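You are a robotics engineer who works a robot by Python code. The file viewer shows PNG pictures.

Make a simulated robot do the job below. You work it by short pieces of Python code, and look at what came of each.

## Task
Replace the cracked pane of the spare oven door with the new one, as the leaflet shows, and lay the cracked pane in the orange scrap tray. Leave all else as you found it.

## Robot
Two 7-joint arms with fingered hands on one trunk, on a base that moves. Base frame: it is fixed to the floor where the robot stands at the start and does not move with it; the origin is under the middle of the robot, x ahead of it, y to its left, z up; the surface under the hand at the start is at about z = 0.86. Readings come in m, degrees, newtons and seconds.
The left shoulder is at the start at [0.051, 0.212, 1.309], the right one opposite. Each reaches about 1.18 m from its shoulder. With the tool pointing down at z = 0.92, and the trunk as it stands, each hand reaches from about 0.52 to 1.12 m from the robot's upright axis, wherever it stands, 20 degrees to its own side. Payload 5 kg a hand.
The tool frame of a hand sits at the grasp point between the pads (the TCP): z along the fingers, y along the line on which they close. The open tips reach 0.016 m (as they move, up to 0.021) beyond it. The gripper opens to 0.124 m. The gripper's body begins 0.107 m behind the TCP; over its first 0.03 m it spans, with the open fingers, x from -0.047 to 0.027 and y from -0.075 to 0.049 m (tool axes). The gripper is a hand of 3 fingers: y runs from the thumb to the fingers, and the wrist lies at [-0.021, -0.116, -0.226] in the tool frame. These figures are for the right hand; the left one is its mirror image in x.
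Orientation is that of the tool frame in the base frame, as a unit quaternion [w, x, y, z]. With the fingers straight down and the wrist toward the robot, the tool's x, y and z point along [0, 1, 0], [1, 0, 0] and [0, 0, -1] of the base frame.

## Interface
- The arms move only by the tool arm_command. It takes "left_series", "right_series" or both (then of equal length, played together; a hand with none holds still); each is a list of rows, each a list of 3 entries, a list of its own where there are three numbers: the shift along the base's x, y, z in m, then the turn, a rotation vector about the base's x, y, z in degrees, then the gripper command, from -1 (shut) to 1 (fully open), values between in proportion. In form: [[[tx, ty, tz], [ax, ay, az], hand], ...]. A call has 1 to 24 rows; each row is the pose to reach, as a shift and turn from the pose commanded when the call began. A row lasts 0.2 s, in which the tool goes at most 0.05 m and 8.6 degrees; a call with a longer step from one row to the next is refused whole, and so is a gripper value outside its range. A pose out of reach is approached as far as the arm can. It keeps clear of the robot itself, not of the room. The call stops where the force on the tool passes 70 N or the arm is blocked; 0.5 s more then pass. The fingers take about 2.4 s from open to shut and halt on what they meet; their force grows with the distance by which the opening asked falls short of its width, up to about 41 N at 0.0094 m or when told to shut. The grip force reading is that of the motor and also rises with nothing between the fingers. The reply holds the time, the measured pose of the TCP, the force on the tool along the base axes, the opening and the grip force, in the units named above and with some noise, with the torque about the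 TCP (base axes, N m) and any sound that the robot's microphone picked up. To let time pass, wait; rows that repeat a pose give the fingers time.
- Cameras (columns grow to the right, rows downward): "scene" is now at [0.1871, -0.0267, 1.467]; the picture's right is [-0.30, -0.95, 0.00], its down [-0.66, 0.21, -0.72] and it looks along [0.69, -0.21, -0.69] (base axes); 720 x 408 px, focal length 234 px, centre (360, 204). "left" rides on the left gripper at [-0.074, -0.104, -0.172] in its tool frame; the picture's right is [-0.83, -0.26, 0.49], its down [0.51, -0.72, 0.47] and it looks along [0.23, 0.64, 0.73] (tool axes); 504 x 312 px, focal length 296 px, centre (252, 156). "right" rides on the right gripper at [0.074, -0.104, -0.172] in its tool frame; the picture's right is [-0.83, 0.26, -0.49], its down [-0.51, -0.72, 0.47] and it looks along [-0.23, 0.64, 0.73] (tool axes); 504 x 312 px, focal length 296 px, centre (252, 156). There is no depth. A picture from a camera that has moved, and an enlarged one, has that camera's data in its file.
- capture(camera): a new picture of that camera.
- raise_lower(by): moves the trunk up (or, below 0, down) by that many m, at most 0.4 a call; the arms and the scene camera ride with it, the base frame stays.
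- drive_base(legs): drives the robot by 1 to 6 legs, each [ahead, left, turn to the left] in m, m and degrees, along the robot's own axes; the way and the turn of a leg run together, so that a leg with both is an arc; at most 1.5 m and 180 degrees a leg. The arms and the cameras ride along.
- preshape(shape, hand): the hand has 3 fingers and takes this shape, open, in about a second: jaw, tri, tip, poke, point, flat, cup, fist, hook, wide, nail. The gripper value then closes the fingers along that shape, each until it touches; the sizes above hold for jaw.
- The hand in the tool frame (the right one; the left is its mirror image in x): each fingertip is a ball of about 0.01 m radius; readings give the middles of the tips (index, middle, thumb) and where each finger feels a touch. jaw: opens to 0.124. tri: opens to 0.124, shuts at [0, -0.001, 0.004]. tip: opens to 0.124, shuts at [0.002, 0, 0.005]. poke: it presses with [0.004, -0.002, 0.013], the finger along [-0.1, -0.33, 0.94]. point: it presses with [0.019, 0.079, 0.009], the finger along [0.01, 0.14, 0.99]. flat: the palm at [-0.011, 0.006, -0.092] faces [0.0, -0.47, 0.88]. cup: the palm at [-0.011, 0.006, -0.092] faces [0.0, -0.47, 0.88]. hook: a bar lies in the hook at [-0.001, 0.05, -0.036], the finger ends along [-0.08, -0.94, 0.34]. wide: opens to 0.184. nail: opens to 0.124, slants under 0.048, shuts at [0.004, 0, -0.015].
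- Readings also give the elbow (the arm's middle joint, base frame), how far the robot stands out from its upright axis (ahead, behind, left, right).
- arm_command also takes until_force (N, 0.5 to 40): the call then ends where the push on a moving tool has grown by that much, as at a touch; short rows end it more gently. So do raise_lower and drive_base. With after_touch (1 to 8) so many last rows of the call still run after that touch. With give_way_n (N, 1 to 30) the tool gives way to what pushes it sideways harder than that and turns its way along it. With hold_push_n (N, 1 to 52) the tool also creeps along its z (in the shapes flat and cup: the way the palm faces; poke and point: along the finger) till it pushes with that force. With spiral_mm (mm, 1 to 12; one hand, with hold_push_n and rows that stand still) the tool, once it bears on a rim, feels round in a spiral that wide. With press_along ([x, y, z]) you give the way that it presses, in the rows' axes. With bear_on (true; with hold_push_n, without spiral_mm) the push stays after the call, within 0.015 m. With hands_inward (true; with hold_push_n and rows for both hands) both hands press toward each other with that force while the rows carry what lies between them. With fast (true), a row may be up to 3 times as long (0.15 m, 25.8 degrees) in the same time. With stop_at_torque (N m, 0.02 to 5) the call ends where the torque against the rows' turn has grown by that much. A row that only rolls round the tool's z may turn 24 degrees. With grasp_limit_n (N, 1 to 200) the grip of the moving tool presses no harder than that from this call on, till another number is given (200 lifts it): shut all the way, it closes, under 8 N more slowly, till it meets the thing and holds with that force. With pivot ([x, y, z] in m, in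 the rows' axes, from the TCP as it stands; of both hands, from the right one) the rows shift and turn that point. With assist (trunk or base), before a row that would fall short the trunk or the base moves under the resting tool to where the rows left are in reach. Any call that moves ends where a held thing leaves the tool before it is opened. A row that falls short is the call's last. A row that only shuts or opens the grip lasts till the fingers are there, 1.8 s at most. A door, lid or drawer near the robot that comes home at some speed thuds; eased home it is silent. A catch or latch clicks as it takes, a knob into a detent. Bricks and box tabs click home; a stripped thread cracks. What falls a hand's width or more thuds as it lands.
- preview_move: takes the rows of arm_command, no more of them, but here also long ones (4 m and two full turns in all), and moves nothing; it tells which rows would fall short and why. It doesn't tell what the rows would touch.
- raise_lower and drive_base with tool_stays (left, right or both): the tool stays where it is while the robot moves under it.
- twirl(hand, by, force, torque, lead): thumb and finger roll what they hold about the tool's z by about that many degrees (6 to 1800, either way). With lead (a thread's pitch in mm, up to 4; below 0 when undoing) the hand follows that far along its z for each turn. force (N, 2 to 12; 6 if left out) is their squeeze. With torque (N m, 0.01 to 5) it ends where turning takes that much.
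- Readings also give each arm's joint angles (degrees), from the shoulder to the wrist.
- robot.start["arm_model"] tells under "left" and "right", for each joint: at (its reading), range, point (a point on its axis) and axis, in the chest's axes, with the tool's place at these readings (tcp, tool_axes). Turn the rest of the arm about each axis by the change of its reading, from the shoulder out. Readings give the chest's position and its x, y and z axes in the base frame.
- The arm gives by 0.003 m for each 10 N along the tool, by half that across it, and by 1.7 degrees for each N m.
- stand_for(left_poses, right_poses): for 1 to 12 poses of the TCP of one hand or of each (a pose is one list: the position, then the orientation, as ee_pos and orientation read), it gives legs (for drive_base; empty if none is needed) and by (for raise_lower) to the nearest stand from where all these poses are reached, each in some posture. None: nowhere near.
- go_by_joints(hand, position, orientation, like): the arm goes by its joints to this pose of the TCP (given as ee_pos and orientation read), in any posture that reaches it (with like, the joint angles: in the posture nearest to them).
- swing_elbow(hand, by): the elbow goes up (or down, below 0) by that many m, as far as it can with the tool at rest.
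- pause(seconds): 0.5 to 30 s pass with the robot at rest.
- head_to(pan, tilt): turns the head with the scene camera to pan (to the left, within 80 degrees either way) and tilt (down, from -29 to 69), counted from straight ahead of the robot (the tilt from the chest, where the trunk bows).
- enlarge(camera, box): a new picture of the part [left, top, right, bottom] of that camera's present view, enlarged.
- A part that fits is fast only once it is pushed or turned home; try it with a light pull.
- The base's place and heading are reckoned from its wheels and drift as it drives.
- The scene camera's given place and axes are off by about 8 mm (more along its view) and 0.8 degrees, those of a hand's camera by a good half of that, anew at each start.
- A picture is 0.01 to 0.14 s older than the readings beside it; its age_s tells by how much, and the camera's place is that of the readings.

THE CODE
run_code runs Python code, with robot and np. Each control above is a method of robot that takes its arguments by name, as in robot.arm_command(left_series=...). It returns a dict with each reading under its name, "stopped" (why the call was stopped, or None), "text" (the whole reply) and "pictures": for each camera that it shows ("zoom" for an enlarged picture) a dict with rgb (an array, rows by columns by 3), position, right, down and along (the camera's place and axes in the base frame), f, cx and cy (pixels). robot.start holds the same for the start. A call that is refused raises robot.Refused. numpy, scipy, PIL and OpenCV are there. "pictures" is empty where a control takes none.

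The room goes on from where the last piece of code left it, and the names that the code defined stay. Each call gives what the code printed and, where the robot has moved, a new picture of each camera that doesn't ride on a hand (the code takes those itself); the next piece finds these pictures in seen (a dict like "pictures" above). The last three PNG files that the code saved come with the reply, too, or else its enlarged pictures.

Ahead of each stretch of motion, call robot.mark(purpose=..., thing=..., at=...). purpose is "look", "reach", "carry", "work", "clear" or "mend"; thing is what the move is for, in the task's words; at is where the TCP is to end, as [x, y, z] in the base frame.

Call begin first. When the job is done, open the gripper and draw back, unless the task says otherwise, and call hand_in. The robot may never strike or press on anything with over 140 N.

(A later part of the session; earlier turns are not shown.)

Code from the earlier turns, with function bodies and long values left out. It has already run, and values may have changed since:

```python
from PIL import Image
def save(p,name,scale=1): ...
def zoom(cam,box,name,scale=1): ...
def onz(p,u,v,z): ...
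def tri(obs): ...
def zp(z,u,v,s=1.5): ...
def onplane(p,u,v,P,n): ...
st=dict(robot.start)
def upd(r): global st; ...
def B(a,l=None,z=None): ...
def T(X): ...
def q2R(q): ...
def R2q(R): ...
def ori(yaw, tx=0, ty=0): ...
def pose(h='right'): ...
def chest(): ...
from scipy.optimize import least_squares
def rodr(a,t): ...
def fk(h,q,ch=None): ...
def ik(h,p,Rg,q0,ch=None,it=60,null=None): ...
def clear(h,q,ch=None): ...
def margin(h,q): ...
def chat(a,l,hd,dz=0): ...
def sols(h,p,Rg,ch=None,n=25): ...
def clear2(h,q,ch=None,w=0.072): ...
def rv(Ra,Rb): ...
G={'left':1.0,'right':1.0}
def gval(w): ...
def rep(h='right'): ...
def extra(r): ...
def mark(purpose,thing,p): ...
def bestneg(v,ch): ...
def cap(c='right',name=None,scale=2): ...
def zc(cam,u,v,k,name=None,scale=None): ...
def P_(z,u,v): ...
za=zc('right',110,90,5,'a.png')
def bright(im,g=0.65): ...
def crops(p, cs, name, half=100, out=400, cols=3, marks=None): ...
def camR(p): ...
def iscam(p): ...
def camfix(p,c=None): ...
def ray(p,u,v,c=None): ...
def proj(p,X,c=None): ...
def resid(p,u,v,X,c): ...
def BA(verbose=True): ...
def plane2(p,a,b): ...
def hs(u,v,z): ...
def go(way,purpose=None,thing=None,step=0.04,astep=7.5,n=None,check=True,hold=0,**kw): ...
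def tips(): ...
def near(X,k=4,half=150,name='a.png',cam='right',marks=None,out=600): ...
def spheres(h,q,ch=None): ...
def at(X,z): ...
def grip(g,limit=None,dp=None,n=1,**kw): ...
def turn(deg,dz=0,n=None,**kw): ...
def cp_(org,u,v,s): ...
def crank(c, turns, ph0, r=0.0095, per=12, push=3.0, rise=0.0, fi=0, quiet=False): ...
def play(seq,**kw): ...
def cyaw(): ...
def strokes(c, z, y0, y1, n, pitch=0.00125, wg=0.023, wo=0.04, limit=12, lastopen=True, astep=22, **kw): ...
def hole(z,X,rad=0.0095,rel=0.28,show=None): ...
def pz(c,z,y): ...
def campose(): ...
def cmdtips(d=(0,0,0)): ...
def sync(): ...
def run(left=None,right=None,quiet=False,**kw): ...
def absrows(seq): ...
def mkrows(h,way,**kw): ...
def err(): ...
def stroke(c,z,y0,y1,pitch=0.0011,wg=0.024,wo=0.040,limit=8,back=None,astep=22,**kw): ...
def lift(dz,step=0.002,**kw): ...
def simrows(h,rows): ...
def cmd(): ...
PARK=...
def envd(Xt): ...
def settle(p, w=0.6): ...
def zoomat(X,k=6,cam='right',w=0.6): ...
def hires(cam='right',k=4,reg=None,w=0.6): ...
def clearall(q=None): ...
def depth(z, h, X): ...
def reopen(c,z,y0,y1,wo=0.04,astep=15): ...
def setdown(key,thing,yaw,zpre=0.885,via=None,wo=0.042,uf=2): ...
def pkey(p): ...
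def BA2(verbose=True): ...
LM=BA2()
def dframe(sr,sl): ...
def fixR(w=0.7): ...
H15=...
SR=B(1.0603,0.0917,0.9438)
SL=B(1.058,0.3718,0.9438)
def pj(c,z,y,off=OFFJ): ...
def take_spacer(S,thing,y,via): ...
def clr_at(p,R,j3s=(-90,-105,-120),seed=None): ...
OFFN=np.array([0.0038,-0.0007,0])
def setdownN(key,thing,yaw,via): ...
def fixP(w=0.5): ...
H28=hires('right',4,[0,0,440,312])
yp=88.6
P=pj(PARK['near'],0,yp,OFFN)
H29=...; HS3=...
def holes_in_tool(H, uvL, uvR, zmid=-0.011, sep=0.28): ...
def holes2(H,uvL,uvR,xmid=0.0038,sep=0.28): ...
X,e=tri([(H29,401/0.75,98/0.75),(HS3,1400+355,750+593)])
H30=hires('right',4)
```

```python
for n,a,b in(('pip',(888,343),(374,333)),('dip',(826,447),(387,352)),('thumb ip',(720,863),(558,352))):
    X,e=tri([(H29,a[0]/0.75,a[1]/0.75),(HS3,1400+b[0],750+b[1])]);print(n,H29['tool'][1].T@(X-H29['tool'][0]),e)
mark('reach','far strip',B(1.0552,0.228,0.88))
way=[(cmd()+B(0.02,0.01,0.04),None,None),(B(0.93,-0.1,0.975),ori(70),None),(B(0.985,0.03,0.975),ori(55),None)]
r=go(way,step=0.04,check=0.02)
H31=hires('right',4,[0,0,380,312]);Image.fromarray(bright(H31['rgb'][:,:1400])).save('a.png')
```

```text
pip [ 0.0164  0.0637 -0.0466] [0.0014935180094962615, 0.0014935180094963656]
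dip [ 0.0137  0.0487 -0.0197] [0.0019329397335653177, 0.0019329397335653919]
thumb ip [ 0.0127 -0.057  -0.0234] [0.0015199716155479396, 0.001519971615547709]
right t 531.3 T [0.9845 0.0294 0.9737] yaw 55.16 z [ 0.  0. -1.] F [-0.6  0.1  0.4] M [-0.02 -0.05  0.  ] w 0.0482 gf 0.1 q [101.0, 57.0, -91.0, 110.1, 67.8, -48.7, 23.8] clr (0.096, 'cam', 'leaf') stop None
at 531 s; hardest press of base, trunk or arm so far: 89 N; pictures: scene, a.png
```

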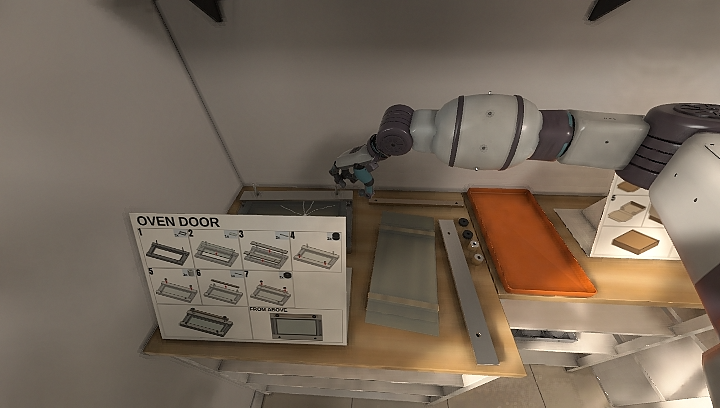

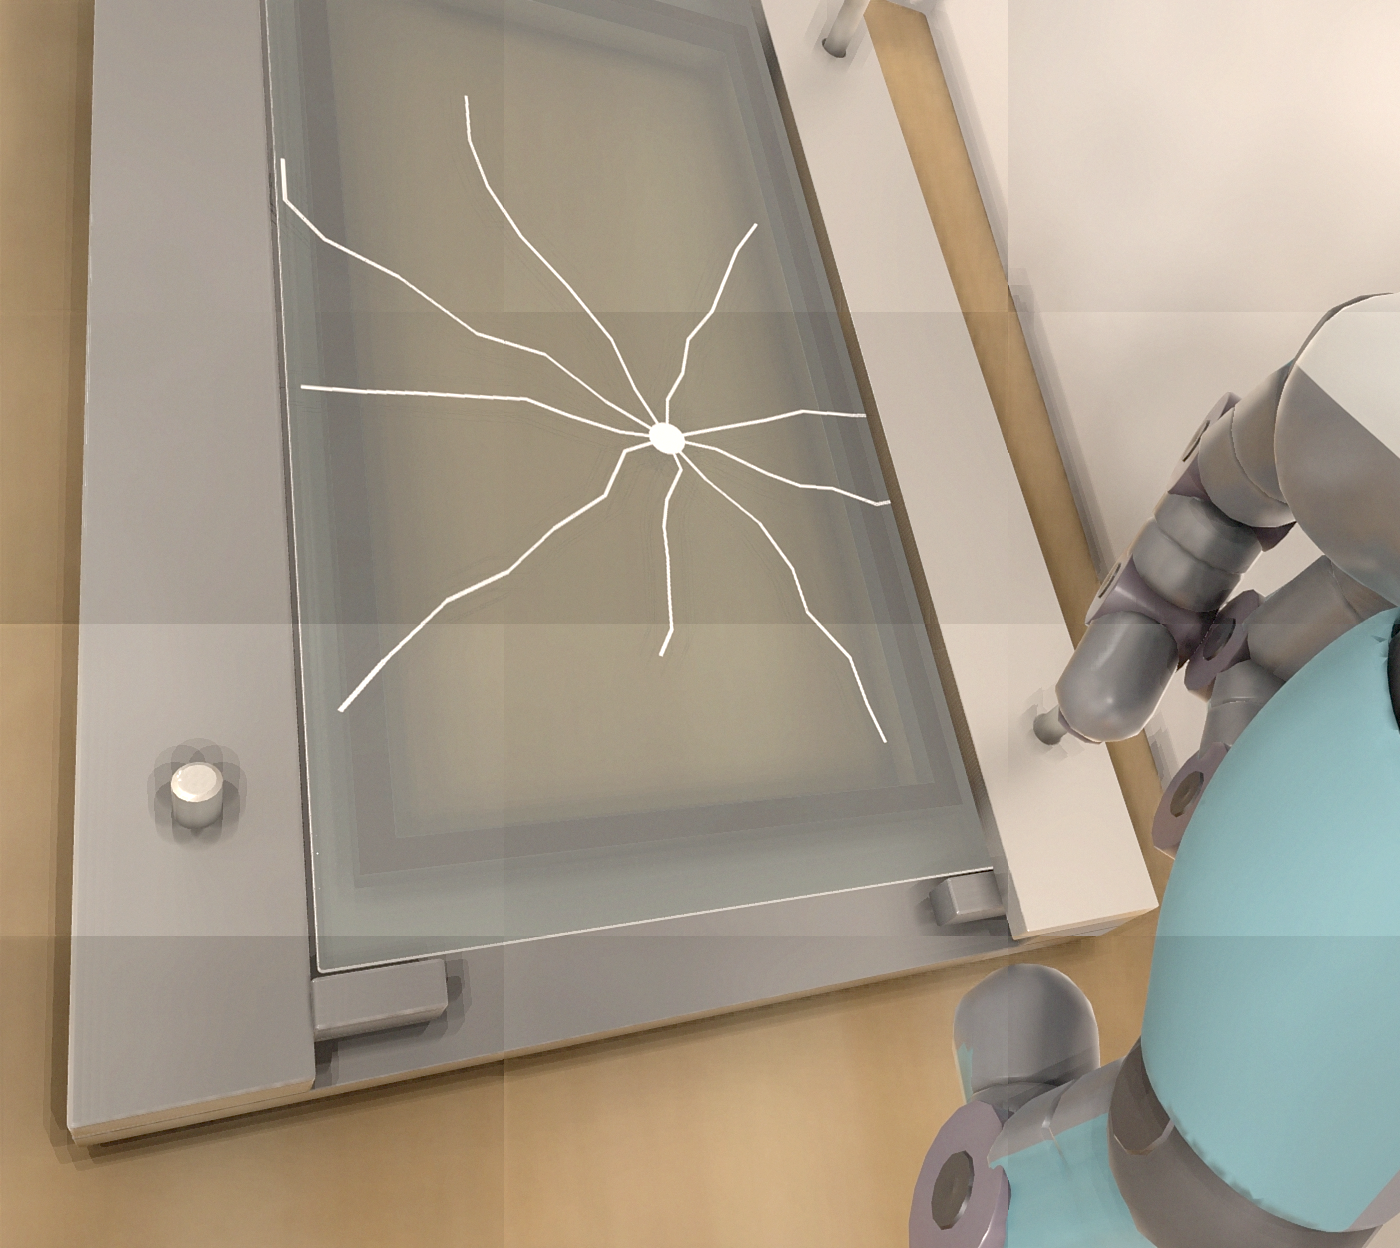

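```python
for n,(u,v,z) in dict(railNRout=(67,1127,.8865),railNRin=(313,1079,.8865),railin2=(262,10,.8865),paneNR=(319,971,.885),pane2=(267,10,.885),paneR2=(993,868,.885),blockNRa=(445,960,.8855),blockNRb=(446,1008,.8855),blockNRc=(314,980,.8855),blockFa=(946,879,.8855),blockFb=(951,912,.8855),sealo=(360,885,.881),seali=(397,838,.881),pin=(197,778,.9005),crack=(667,438,.8841),fsNR=(1028,932,.8928),fsFR=(1158,906,.8928),fsout=(868,20,.8928),fsin=(762,10,.8928),baseedge=(700,1016,.877)).items(): print(n,T(onz(H31,u,v,z)))
FS=B(1.0552,0.2318,0.89);yf=0.47
OFFS=np.array([0.0025,-0.0007,0])
pf=pj(FS,0.9,yf,OFFS)
way=[(B(1.01,0.16,0.965),ori(18),None),(at(pf,0.945)+B(-0.008,0,0),ori(yf),gval(0.048)),(at(pf,0.898),ori(yf),gval(0.048))]
print(simrows('right',mkrows('right',way)))
r=go(way,'reach','far strip',step=0.03,check=0.005);print(clearall(),err())
H32=hires('right',4,[0,80,440,312]);crops(H32,[proj(H32,pose()[0])],'a.png',half=300,out=900,cols=1,marks=[proj(H32,x) for x in tips()+[at(FS,0.8928)+ori(yf)@[0.0,s,0] for s in(-0.0225,0,0.0225)]])
```

```text
railNRout [0.8412 0.0336 0.8865]
railNRin [0.8769 0.0338 0.8865]
railin2 [0.8745 0.3246 0.8865]
paneNR [0.8787 0.054  0.885 ]
pane2 [0.8758 0.327  0.885 ]
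paneR2 [1.0352 0.0553 0.885 ]
blockNRa [0.9008 0.0524 0.8855]
blockNRb [0.9002 0.0428 0.8855]
blockNRc [0.8778 0.0523 0.8855]
blockFa [1.0199 0.0541 0.8855]
blockFb [1.0188 0.0454 0.8855]
sealo [0.8869 0.0714 0.881 ]
seali [0.8942 0.0808 0.881 ]
pin [0.8594 0.0893 0.9005]
crack [0.9684 0.1897 0.8841]
fsNR [1.0352 0.0356 0.8928]
fsFR [1.0794 0.0362 0.8928]
fsout [1.0793 0.3974 0.8928]
fsin [1.032  0.3832 0.8928]
baseedge [0.9533 0.0333 0.877 ]
(((0.028, 'hand', 'wall'), 36, np.float64(0.0)), 33, np.float64(0.0), array([ 96.,  23., -90.,  84.,  40., -79.,  87.]))
right t 533.8 T [1.0565 0.2321 0.8983] yaw 0.66 z [ 0.003  0.    -1.   ] F [-0.2  0.4 -0.1] M [ 0.02  0.03 -0.01] w 0.0482 gf 0.1 q [95.2, 22.9, -89.5, 84.2, 39.0, -78.9, 86.7] clr (0.027, 'hand', 'wall') stop None
{'leaf': (0.067, 'fore'), 'wall': (0.027, 'hand'), 'lwall': (0.141, 'cam'), 'shelf': (0.203, 'upper'), 'table': (0.11, 'hand')} ('read', array([0.6, 2.8, 0.3]), array([ 0.01, -0.16,  0.19]), 'cam', array([1.2, 1.2, 0.8]), array([-0.13, -0.13,  0.39]))
a.png origins [(730, 572)] scale 1.5
at 534 s; hardest press of base, trunk or arm so far: 89 N; pictures: scene, a.png
```

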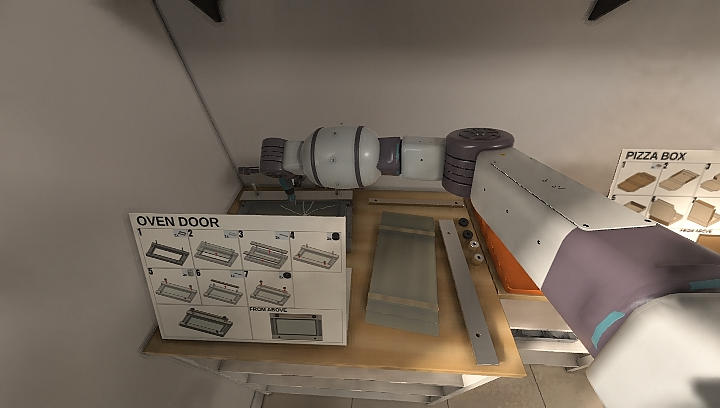

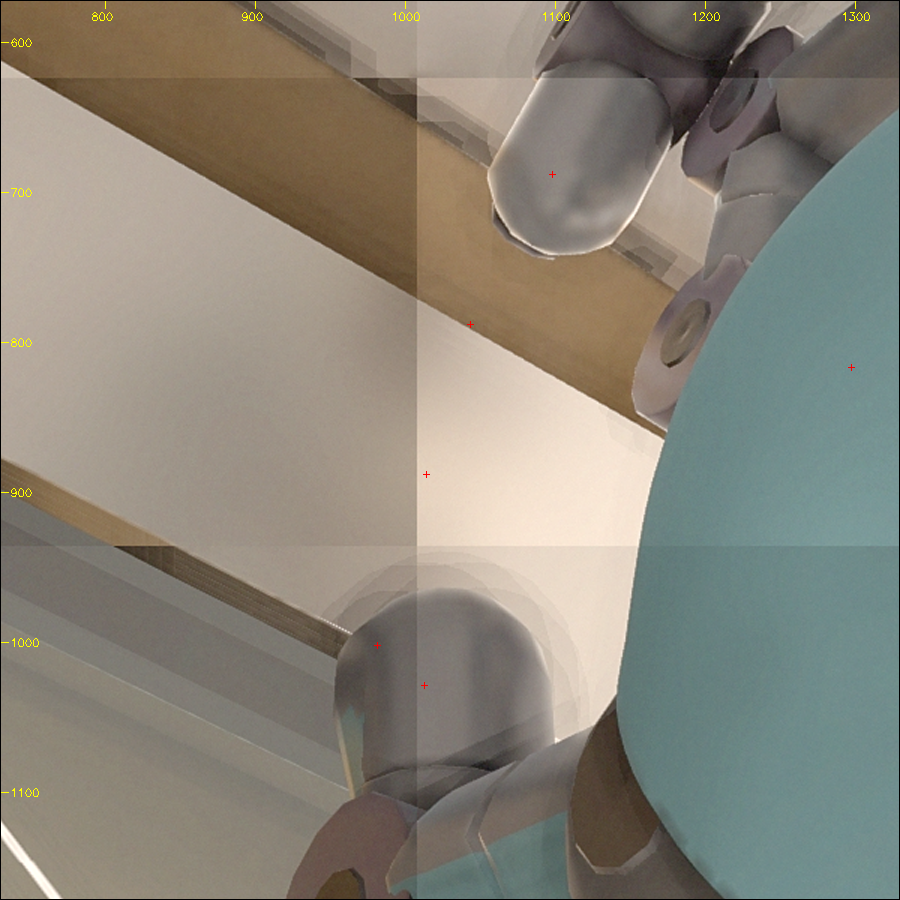

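```python
crops(H32,[proj(H32,at(SL,0.8928)),proj(H32,at(SR,0.8928))],'b.png',half=80,cols=2,marks=[proj(H32,at(SL,0.8928)),proj(H32,at(SR,0.8928))])
print(proj(H32,at(SL,0.8928)),proj(H32,at(SR,0.8928)),T(H32['tool'][0]))
```

```text
b.png origins [(202, 386), (1487, 1089)] scale 2.5
[282.1233 465.7823] [1567.419  1169.4017] [1.0563 0.2301 0.8982]
at 534 s; hardest press of base, trunk or arm so far: 89 N; pictures: b.png
```

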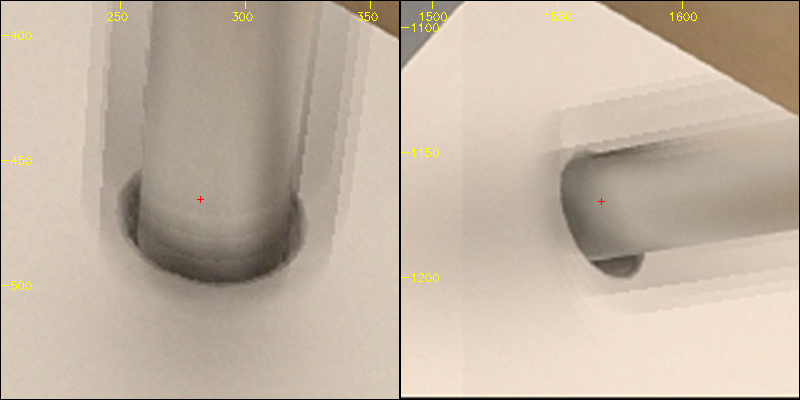

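```python
hL=onz(H32,286.8,473.2,0.8928);hR=onz(H32,1568.6,1175,0.8928);t,R=H32['tool'];m=R.T@((hL+hR)/2-t);print(T(hL),T(hR),m)
want=np.array([0.002,0.0033,0]);d=R@(np.array([m[0],m[1],0])-want);print('shift',T(d))
fixR()
pf=cmd()+d
go([(at(pf,0.885),ori(yf),gval(0.048))],step=0.006,until_force=2.5)
if not st['stopped']: lift(-0.011,step=0.002,until_force=2.5)
mark('carry','far strip',cmd()+[0,0,0.07])
run(right=[[[0.,0.,-0.0006],[0.,0.,0.],-1.0]]*6,grasp_limit_n=18);print(st['right_fingertips'])
lift(0.014,step=0.001,until_force=7);print(st['right_fingertips'])
H33=hires('right',4,[0,0,440,312]);Image.fromarray(bright(H33['rgb'])).resize((1512,936)).save('a.png')
```

```text
[1.0572 0.3705 0.8928] [1.0592 0.0914 0.8928] [0.0008 0.002  0.0054]
shift [-0.0013 -0.0012 -0.    ]
right t 535.1 T [1.0551 0.2289 0.8861] yaw 0.66 z [ 0.003  0.    -1.   ] F [-0.9  0.3 -0.4] M [-0.01  0.03  0.02] w 0.0482 gf 0.1 q [94.5, 22.9, -90.3, 84.0, 38.4, -78.1, 87.5] clr (0.029, 'hand', 'wall') stop None
right t 536.8 T [1.0555 0.2288 0.8787] yaw 0.66 z [ 0.002 -0.001 -1.   ] F [ 0.4  0.5 -0.4] M [-0.04  0.02 -0.01] w 0.0482 gf 0.1 q [93.9, 22.8, -90.2, 83.6, 37.9, -77.7, 87.4] clr (0.029, 'hand', 'wall') stop stopped in row 6 (right hand): the force on the tool changed by as much as was asked; the commanded pose now lies on the row's line, as far along as the tool got
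  extra {'right_touch': [None, None, [0.0006, -0.0321, -0.0063]], 'stopped in row 6 (right hand)': "the force on the tool changed by as much as was asked; the commanded pose now lies on the row's line, as far along as the tool got"}
right t 538.8 T [1.0558 0.2285 0.8786] yaw 0.59 z [ 0.001  0.002 -1.   ] F [3.  0.2 2.4] M [0.01 0.12 0.01] w 0.0394 gf 17.9 q [93.9, 22.8, -90.1, 83.5, 38.0, -77.7, 87.4] clr (0.028, 'hand', 'wall') stop None
  extra {'right_mean force': [2.67, -0.58, 2.09], 'right_touch': [[0.0018, 0.0245, -0.0128], None, [-0.0003, -0.0216, -0.0101]]}
[[0.0039, 0.0306, -0.0154], [-0.0129, -0.0041, -0.0715], [0.0026, -0.0297, -0.0174]]
right t 541.8 T [1.055  0.227  0.8886] yaw 0.59 z [ 0.001  0.002 -1.   ] F [ 4.3  0.6 -2.3] M [-0.04  0.05 -0.06] w 0.0385 gf 18.2 q [94.4, 23.1, -89.5, 84.3, 38.4, -78.6, 87.0] clr (0.028, 'hand', 'wall') stop None
  extra {'right_touch': [[0.0022, 0.0224, -0.0108], None, [-0.0006, -0.0225, -0.0072]]}
[[0.0039, 0.0306, -0.0154], [-0.0137, -0.002, -0.0721], [0.0035, -0.0297, -0.0162]]
at 542 s; hardest press of base, trunk or arm so far: 89 N; pictures: scene, a.png
```

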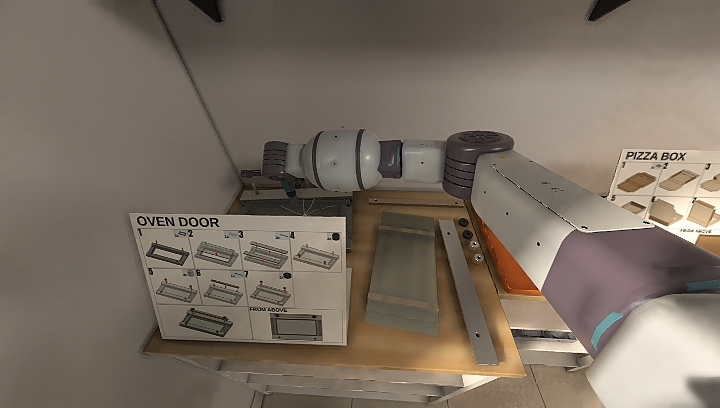

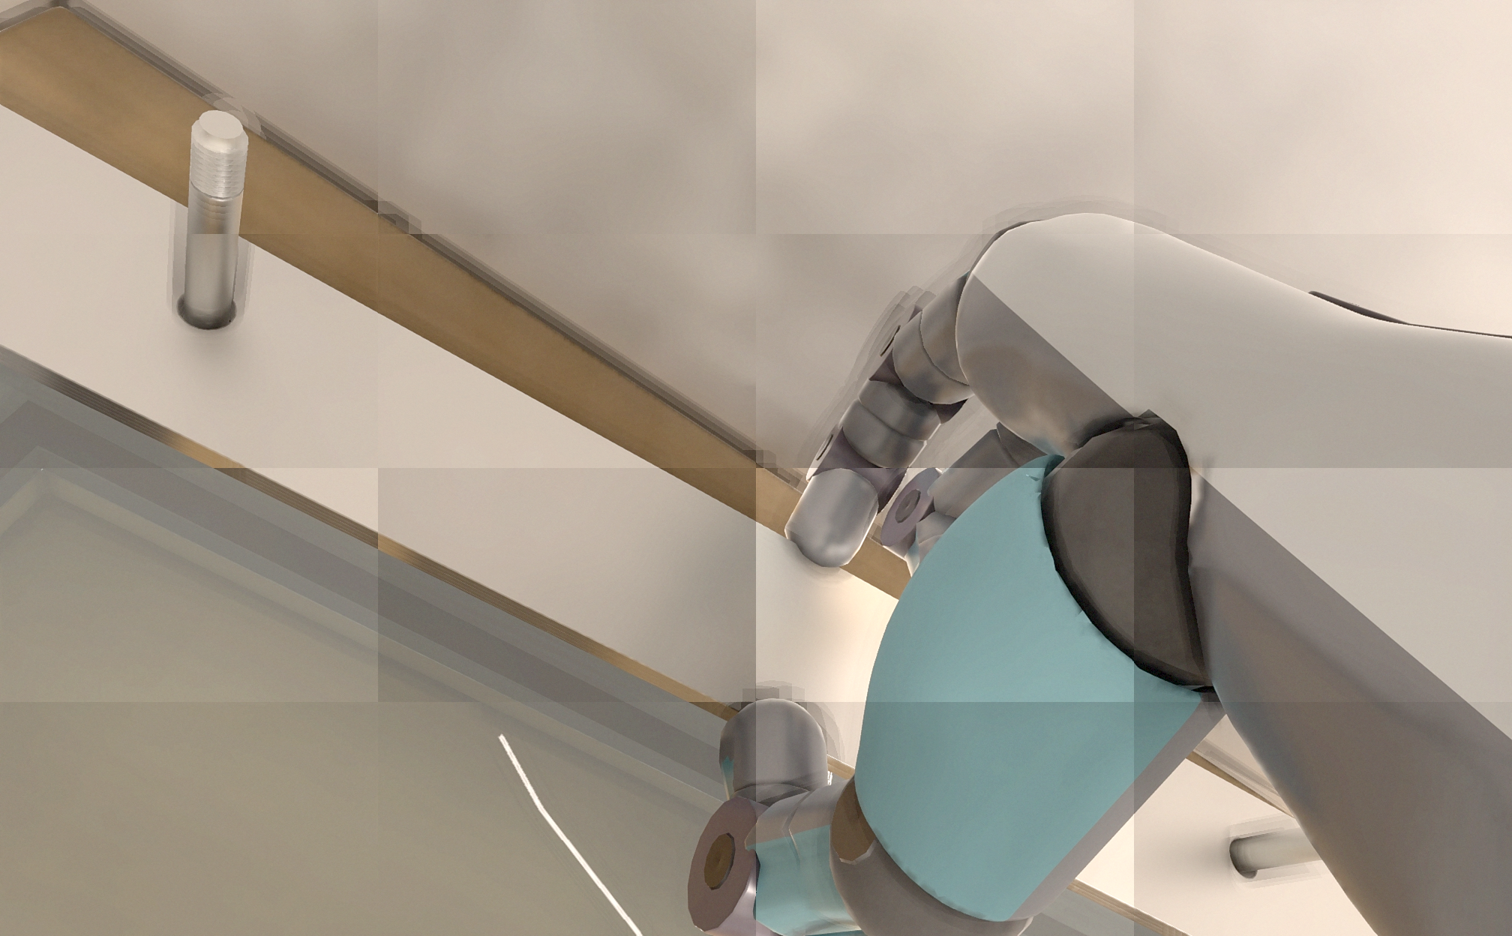

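```python
def nudge(d,n=1,**kw):
    d=np.array(d);return run(right=[[[float(x) for x in d*(i+1)/n],[0.,0.,0.],G['right']] for i in range(n)],**kw)
run(right=[[[float(x) for x in B(0.002,0,0)+[0,0,0.002*i]],[0.,0.,0.],-1.0] for i in range(9)],until_force=8);print(st['right_fingertips'])
H33=hires('right',4,[0,0,440,312]);Image.fromarray(bright(H33['rgb'])).resize((1512,936)).save('a.png')
```

```text
right t 543.9 T [1.0586 0.2298 0.9079] yaw 0.5 z [ 0.004 -0.001 -1.   ] F [ 0.2  0.2 -1.2] M [ 0.   -0.01 -0.05] w 0.038 gf 18.2 q [95.2, 23.2, -88.6, 84.8, 39.0, -79.7, 86.3] clr (0.027, 'hand', 'wall') stop None
  extra {'right_touch': [[0.0013, 0.0215, -0.0105], None, [-0.0016, -0.0233, -0.0062]]}
[[0.0044, 0.029, -0.0152], [-0.0137, -0.002, -0.0721], [0.0035, -0.0297, -0.0162]]
at 544 s; hardest press of base, trunk or arm so far: 89 N; pictures: scene, a.png
```

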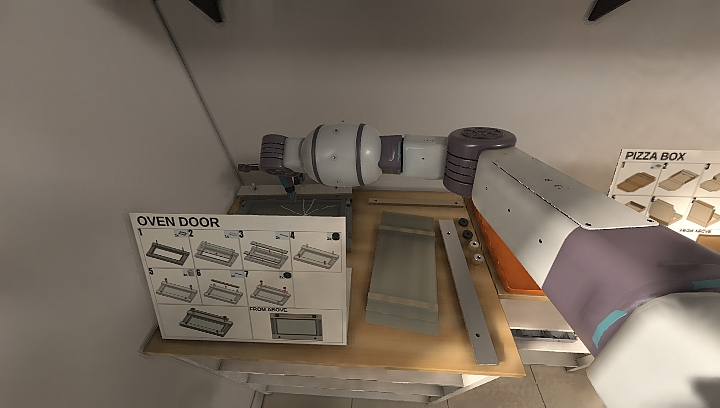

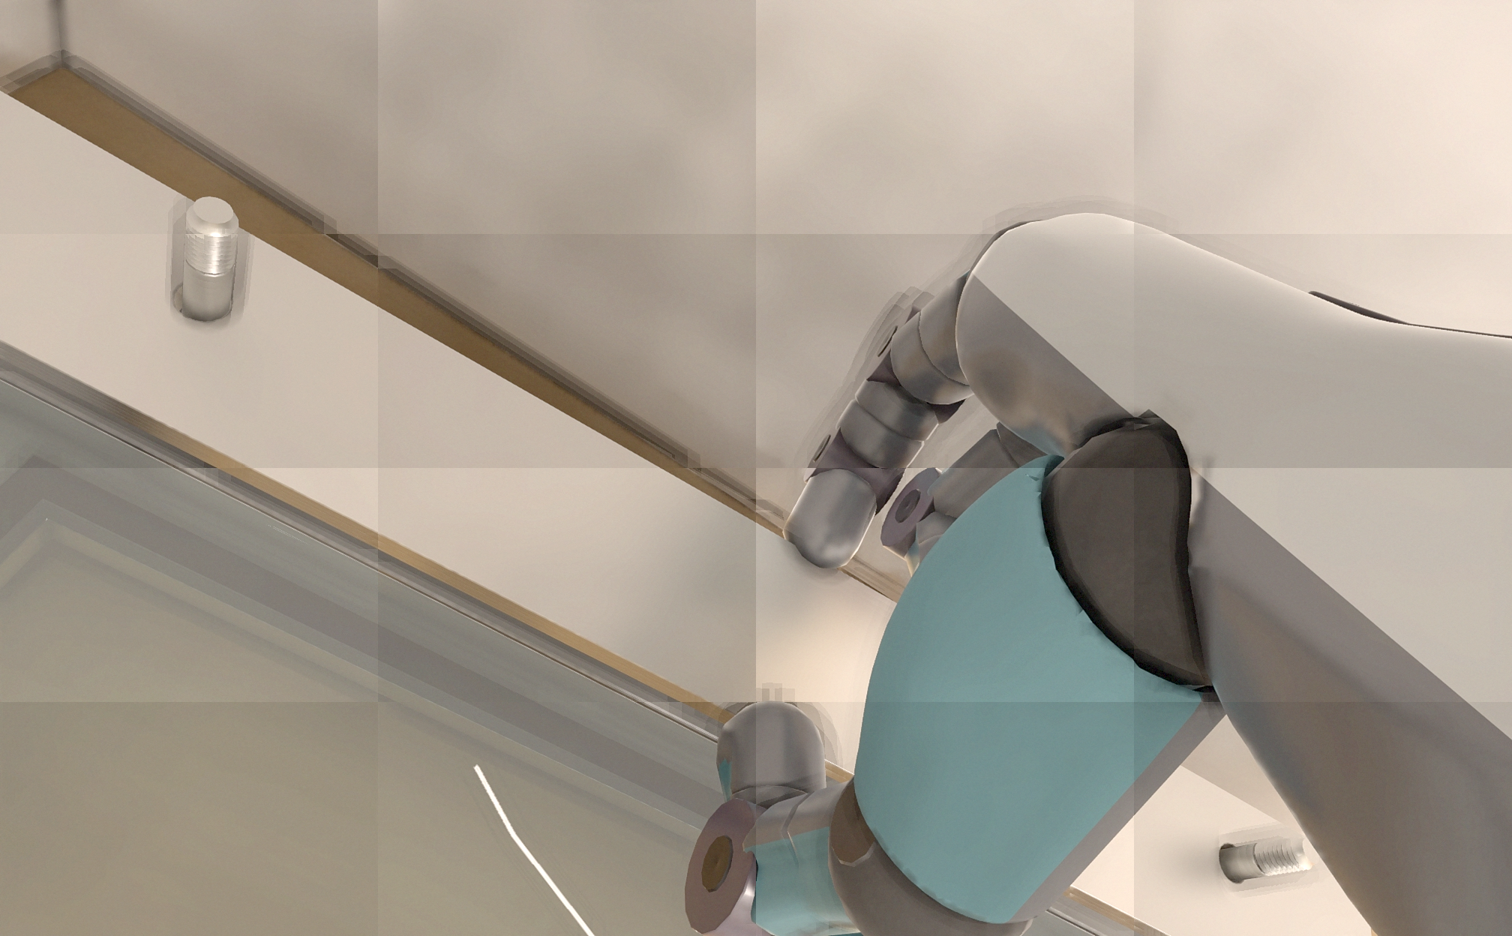

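```python
lift(0.042,step=0.003,until_force=4);print(st['right_fingertips'])
H34=hires('right',4,[0,0,440,312]);Image.fromarray(bright(H34['rgb'])).resize((1512,936)).save('a.png')
```

```text
right t 547.0 T [1.0579 0.2292 0.9498] yaw 0.66 z [ 0.004  0.002 -1.   ] F [-0.   0.7 -0.3] M [0.01 0.   0.  ] w 0.0373 gf 17.7 q [97.5, 23.9, -87.3, 86.5, 41.3, -82.1, 85.1] clr (0.026, 'hand', 'wall') stop None
  extra {'right_touch': [[0.0021, 0.0224, -0.0111], None, [-0.0016, -0.0222, -0.0056]]}
[[0.004, 0.0292, -0.0141], [-0.0137, -0.002, -0.0721], [0.0035, -0.0297, -0.0162]]
at 547 s; hardest press of base, trunk or arm so far: 89 N; pictures: scene, a.png
```

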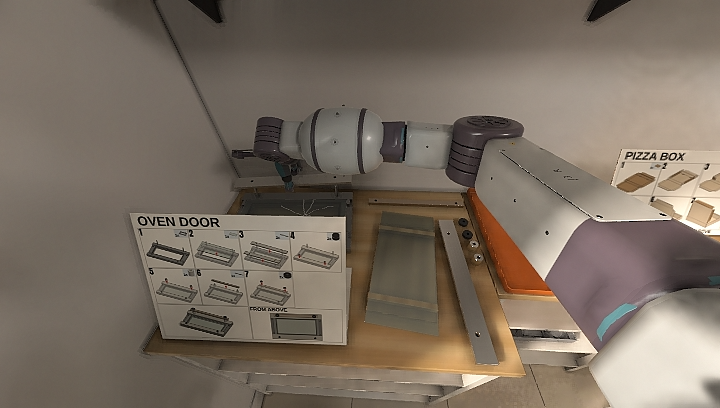

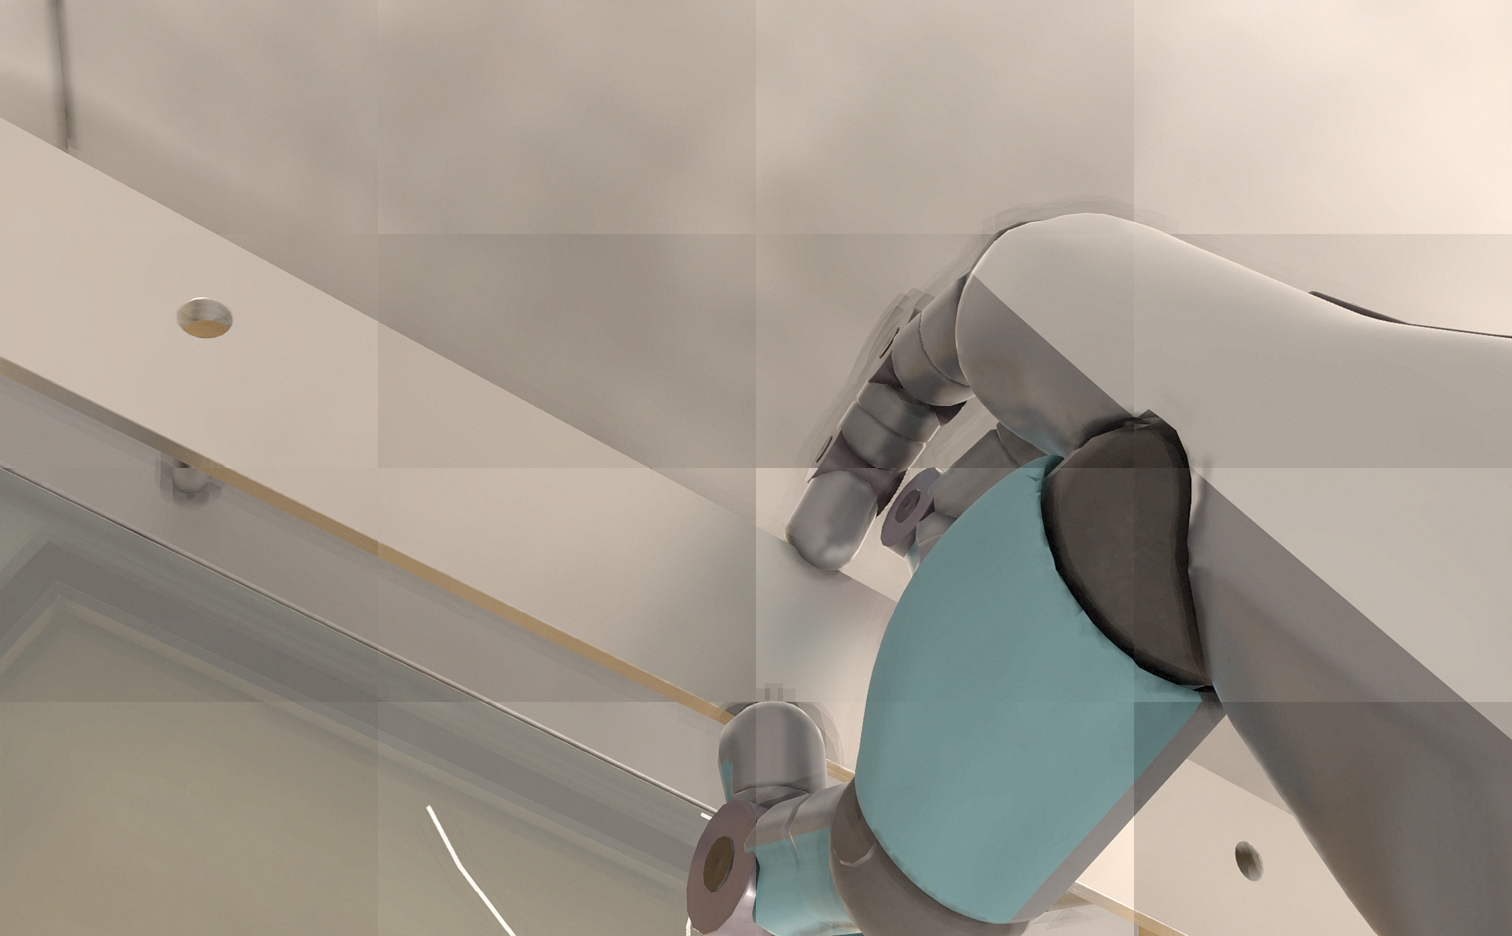

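```python
a_=onz(H15,201/0.75,462/0.75,0.8722);b_=onz(H15,1062/0.75,910/0.75,0.8722);hcen,hy=dframe(b_,a_);print(T(a_),T(b_),np.linalg.norm(a_-b_),T(hcen),hy)
hl,hr=holes2(H34,(205/0.75,317.5/0.75),(1249/0.75,860.5/0.75),xmid=0.002);print(hl,hr)
yrel=np.degrees(np.arctan2(hl[1]-hr[1],hl[0]-hr[0]));ctr=(hl+hr)/2-[0,0.004,0];print(yrel,ctr)
yp=hy+yrel;P=at(hcen,0)-ori(yp)@np.array([ctr[0],ctr[1],0]);PARK['handle']=hcen
way=[(cmd()+B(-0.008,0,0.008),None,None),(cmd()+B(-0.03,-0.03,0.008),None,None),(at(P,0.935)+B(-0.015,0.02,0),ori(yp),None),(at(P,0.888),ori(yp),None)]
r=go(way,'carry','far strip',step=0.03,check=0.005)
H35=hires('right',4,[0,0,440,312]);Image.fromarray(bright(H35['rgb'])).resize((1512,936)).save('a.png')
HS4=hires('scene',4,[340,100,540,240]);Image.fromarray(bright(HS4['rgb'][650:950,1350:1950])).resize((1200,600)).save('c.png')
```

```text
[ 1.0516 -0.0456  0.8722] [ 1.0384 -0.3242  0.8722] 0.27896297786103463 [ 1.045  -0.1849  0.8722] -2.718431298328209
[ 0.1419  0.001  -0.0083] [-0.1379  0.003  -0.0182]
-0.3966906046775897 [ 0.002  -0.002  -0.0132]
right t 550.9 T [ 1.0456 -0.1869  0.8867] yaw -3.4 z [ 0.004 -0.001 -1.   ] F [-3.6  0.1  1.6] M [-0.07 -0.32  0.08] w 0.0368 gf 17.4 q [91.0, 68.6, -90.7, 110.3, 38.3, -63.7, 80.1] clr (0.024, 'hand', 'wall') stop None
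  extra {'right_touch': [[0.0011, 0.0222, -0.0101], None, [-0.002, -0.0218, -0.0061]]}
at 551 s; hardest press of base, trunk or arm so far: 89 N; pictures: scene, a.png, c.png
```

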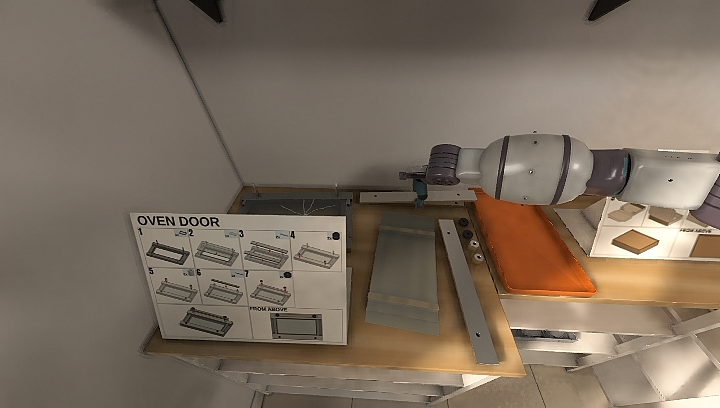

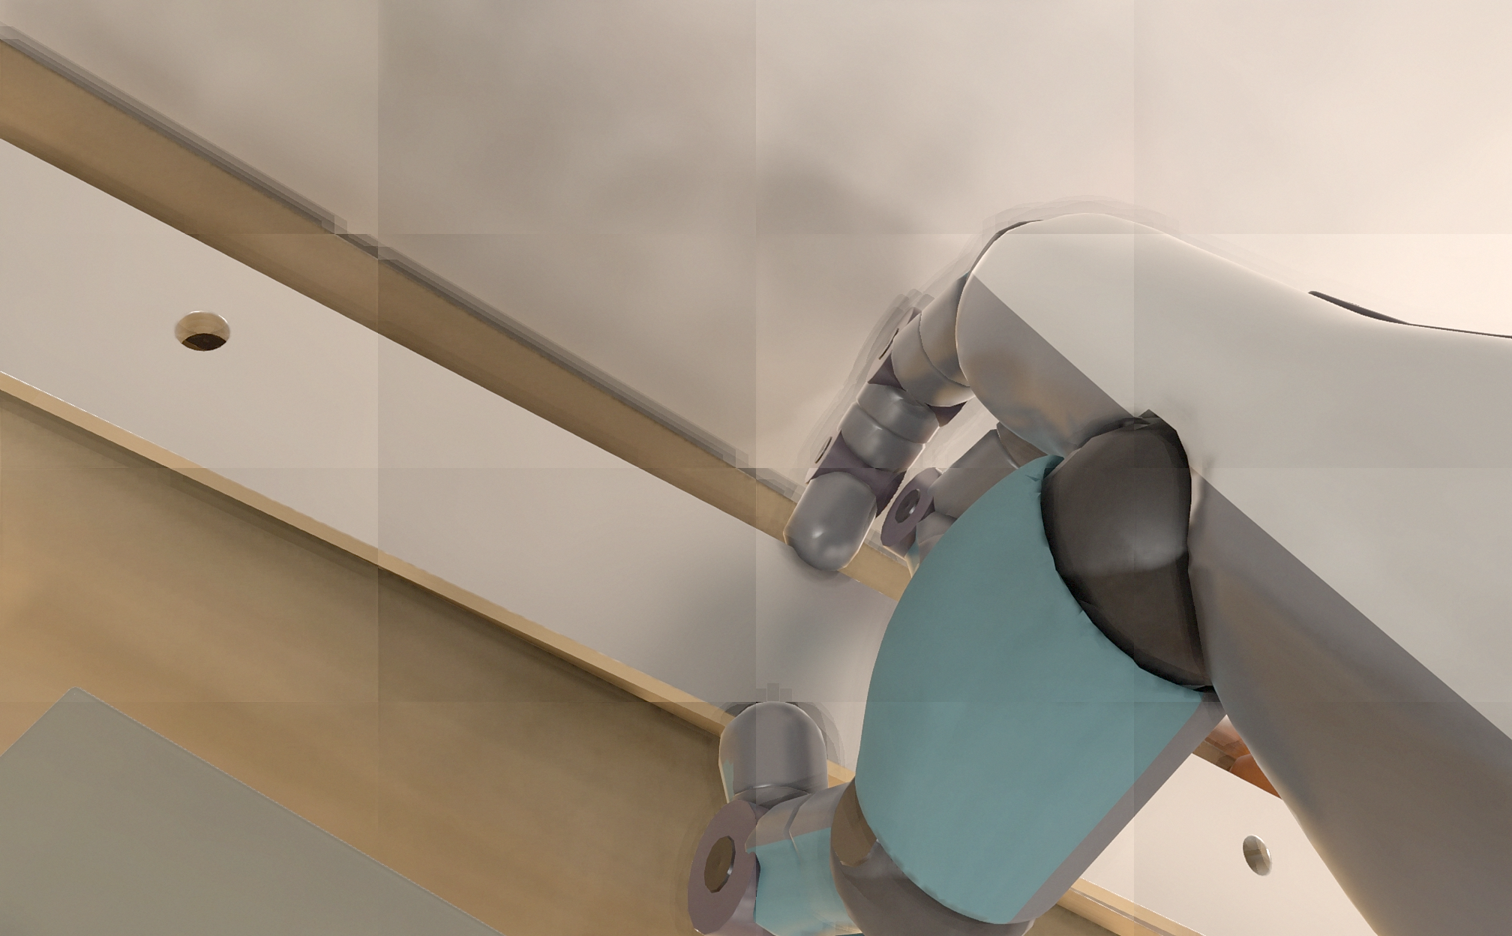

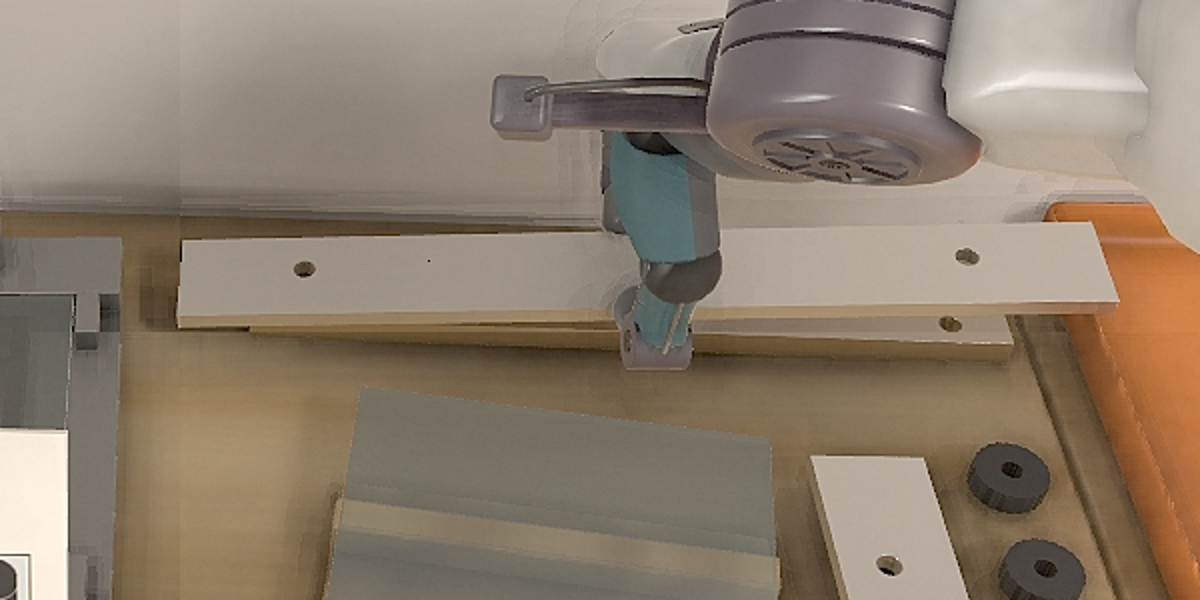

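```python
run(right=[[[float(x) for x in B(-0.005*min(1,(i+1)/2),0,-0.0025*(i+1))],[0.,0.,0.],-1.0] for i in range(4)])
lift(-0.016,step=0.002,until_force=2.5)
mark('clear','far strip',cmd()+[0,0,0.05])
grip(gval(0.048),n=2)
go([(cmd()+[0,0,0.022],None,None),(cmd()+B(-0.012,0,0.045),None,None)],step=0.012)
H36=hires('right',4,[0,0,440,312]);Image.fromarray(bright(H36['rgb'])).resize((1512,936)).save('a.png')
HS4=hires('scene',4,[180,100,540,310]);Image.fromarray(bright(HS4['rgb'][650:950,900:1950])).resize((1575,450)).save('c.png')
```

```text
right t 552.1 T [ 1.0429 -0.1875  0.8777] yaw -3.4 z [ 0.  0. -1.] F [-0.1  1.1 -0.8] M [0.03 0.02 0.  ] w 0.0368 gf 17.7 q [90.3, 68.6, -90.8, 110.4, 37.7, -63.5, 80.9] clr (0.026, 'hand', 'wall') stop None
  extra {'right_touch': [[0.0025, 0.0228, -0.0099], None, [-0.0019, -0.0214, -0.0057]]}
right t 553.8 T [ 1.0409 -0.1881  0.8688] yaw -3.4 z [ 0.001  0.001 -1.   ] F [ 0.3 -0.2  0.2] M [0.02 0.05 0.01] w 0.0373 gf 18.1 q [89.4, 68.3, -90.8, 110.0, 36.9, -62.9, 81.4] clr (0.027, 'hand', 'wall') stop stopped in row 6 (right hand): the force on the tool changed by as much as was asked; the commanded pose now lies on the row's line, as far along as the tool got
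  extra {'right_touch': [[0.0023, 0.0215, -0.0111], None, [-0.0009, -0.0224, -0.0073]], 'stopped in row 6 (right hand)': "the force on the tool changed by as much as was asked; the commanded pose now lies on the row's line, as far along as the tool got"}
right t 555.5 T [ 1.041  -0.1881  0.8688] yaw -3.4 z [ 0.  0. -1.] F [-0.1  0.6 -0.1] M [-0.01 -0.02 -0.04] w 0.048 gf 0.0 q [89.4, 68.3, -90.8, 110.0, 36.8, -63.0, 81.4] clr (0.027, 'hand', 'wall') stop None
  extra {'right_mean force': [0.12, -0.03, 0.04]}
right t 556.9 T [ 1.0302 -0.1872  0.9145] yaw -3.4 z [ 0.001 -0.001 -1.   ] F [0.4 0.6 0.5] M [-0.04  0.01  0.  ] w 0.048 gf 0.0 q [91.4, 70.4, -88.3, 114.0, 39.9, -66.8, 79.5] clr (0.038, 'hand', 'wall') stop None
at 557 s; hardest press of base, trunk or arm so far: 89 N; pictures: scene, a.png, c.png
```

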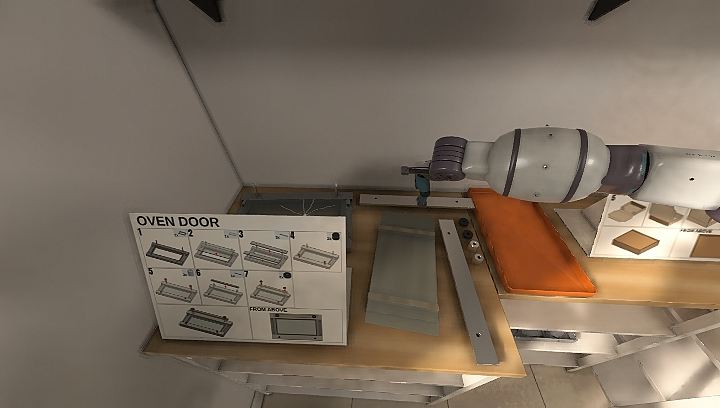

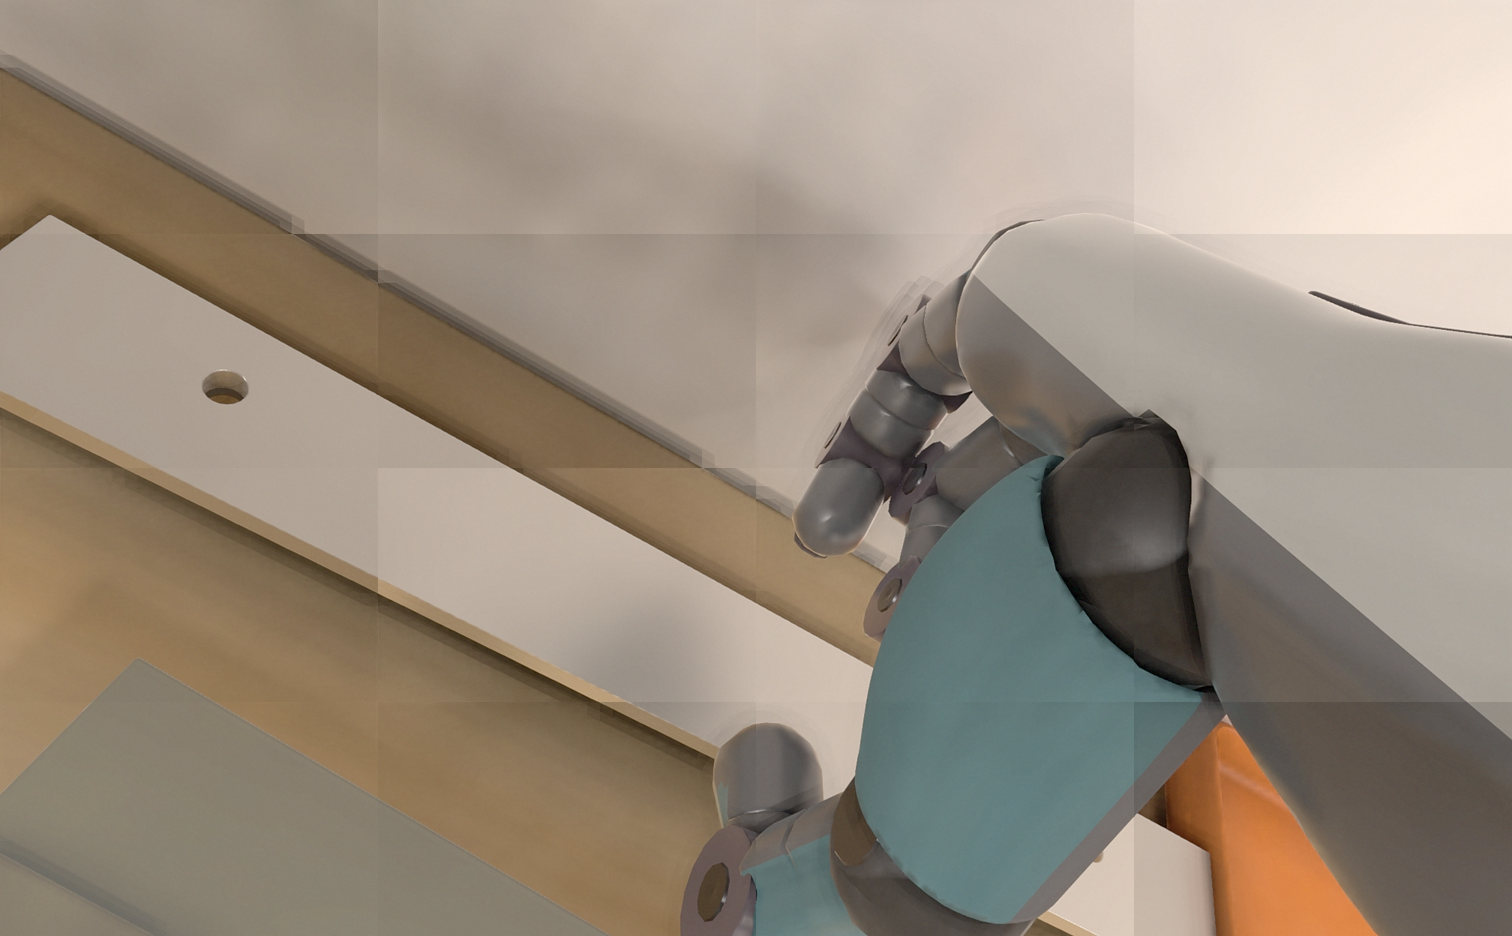

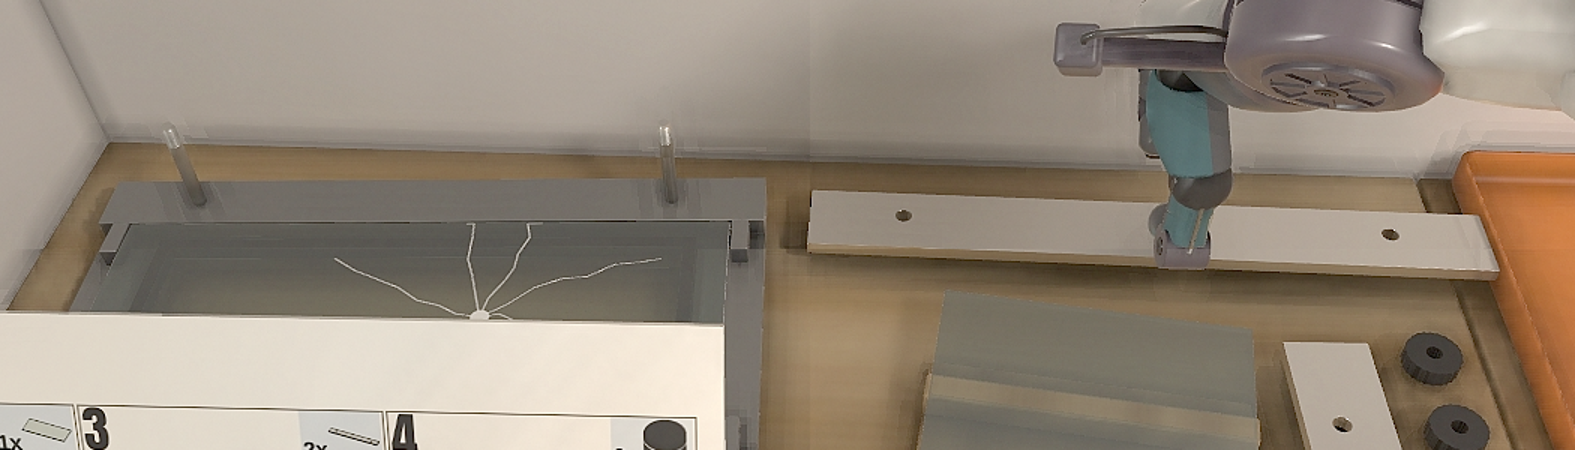

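```python
def zline(p,u,v,X):
    o,d=ray(p,u,v);t=((np.array(X)-o)[:2]@d[:2])/(d[:2]@d[:2]);return (o+d*t)[2]
for n,uv in dict(top=(120,415),railtop=(118,452),railbot=(113,503),basebot=(110,545)).items(): print(n,zline(*P_(za,*uv),LM['nsNR']))
mark('reach','cracked pane',B(0.96,0.03,0.9))
go([(B(0.99,-0.15,0.96),ori(30),None),(B(0.955,-0.07,0.985),ori(90),None)],step=0.03)
upd(robot.preshape(shape='wide',hand='right'));G['right']=1.0;rep();print(st['right_fingertips'])
HW=near([pose()[0]+[0,0,0.05]],k=6,half=330,name='a.png',cam='scene',out=1100,marks=tips())
H37=hires('right',4);Image.fromarray(bright(H37['rgb'])).resize((1512,936)).save('b.png')
```

```text
top 0.8943697064400838
railtop 0.8862495424454591
railbot 0.8745787059566577
basebot 0.8646241618172117
right t 560.2 T [ 0.9552 -0.0695  0.9839] yaw 90.04 z [ 0.002  0.002 -1.   ] F [0.6 0.3 0.7] M [ 0.01 -0.04  0.01] w 0.048 gf 0.1 q [99.4, 66.4, -87.6, 106.6, 105.7, -52.7, -38.9] clr (0.088, 'wrist', 'wall') stop None
right t 561.1 T [ 0.9553 -0.0693  0.984 ] yaw 90.04 z [ 0.002  0.002 -1.   ] F [-0.5 -0.3 -0.6] M [ 0.02 -0.03  0.  ] w 0.178 gf 0.2 q [99.4, 66.4, -87.6, 106.6, 105.7, -52.7, -38.8] clr (0.088, 'wrist', 'wall') stop None
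[[0.0085, 0.1002, -0.019], [-0.0151, 0.0915, -0.0138], [0.0001, -0.1019, -0.0182]]
a.png origins [(1995, 764)] scale 1.6666666666666667
at 561 s; hardest press of base, trunk or arm so far: 89 N; pictures: scene, a.png, b.png
```

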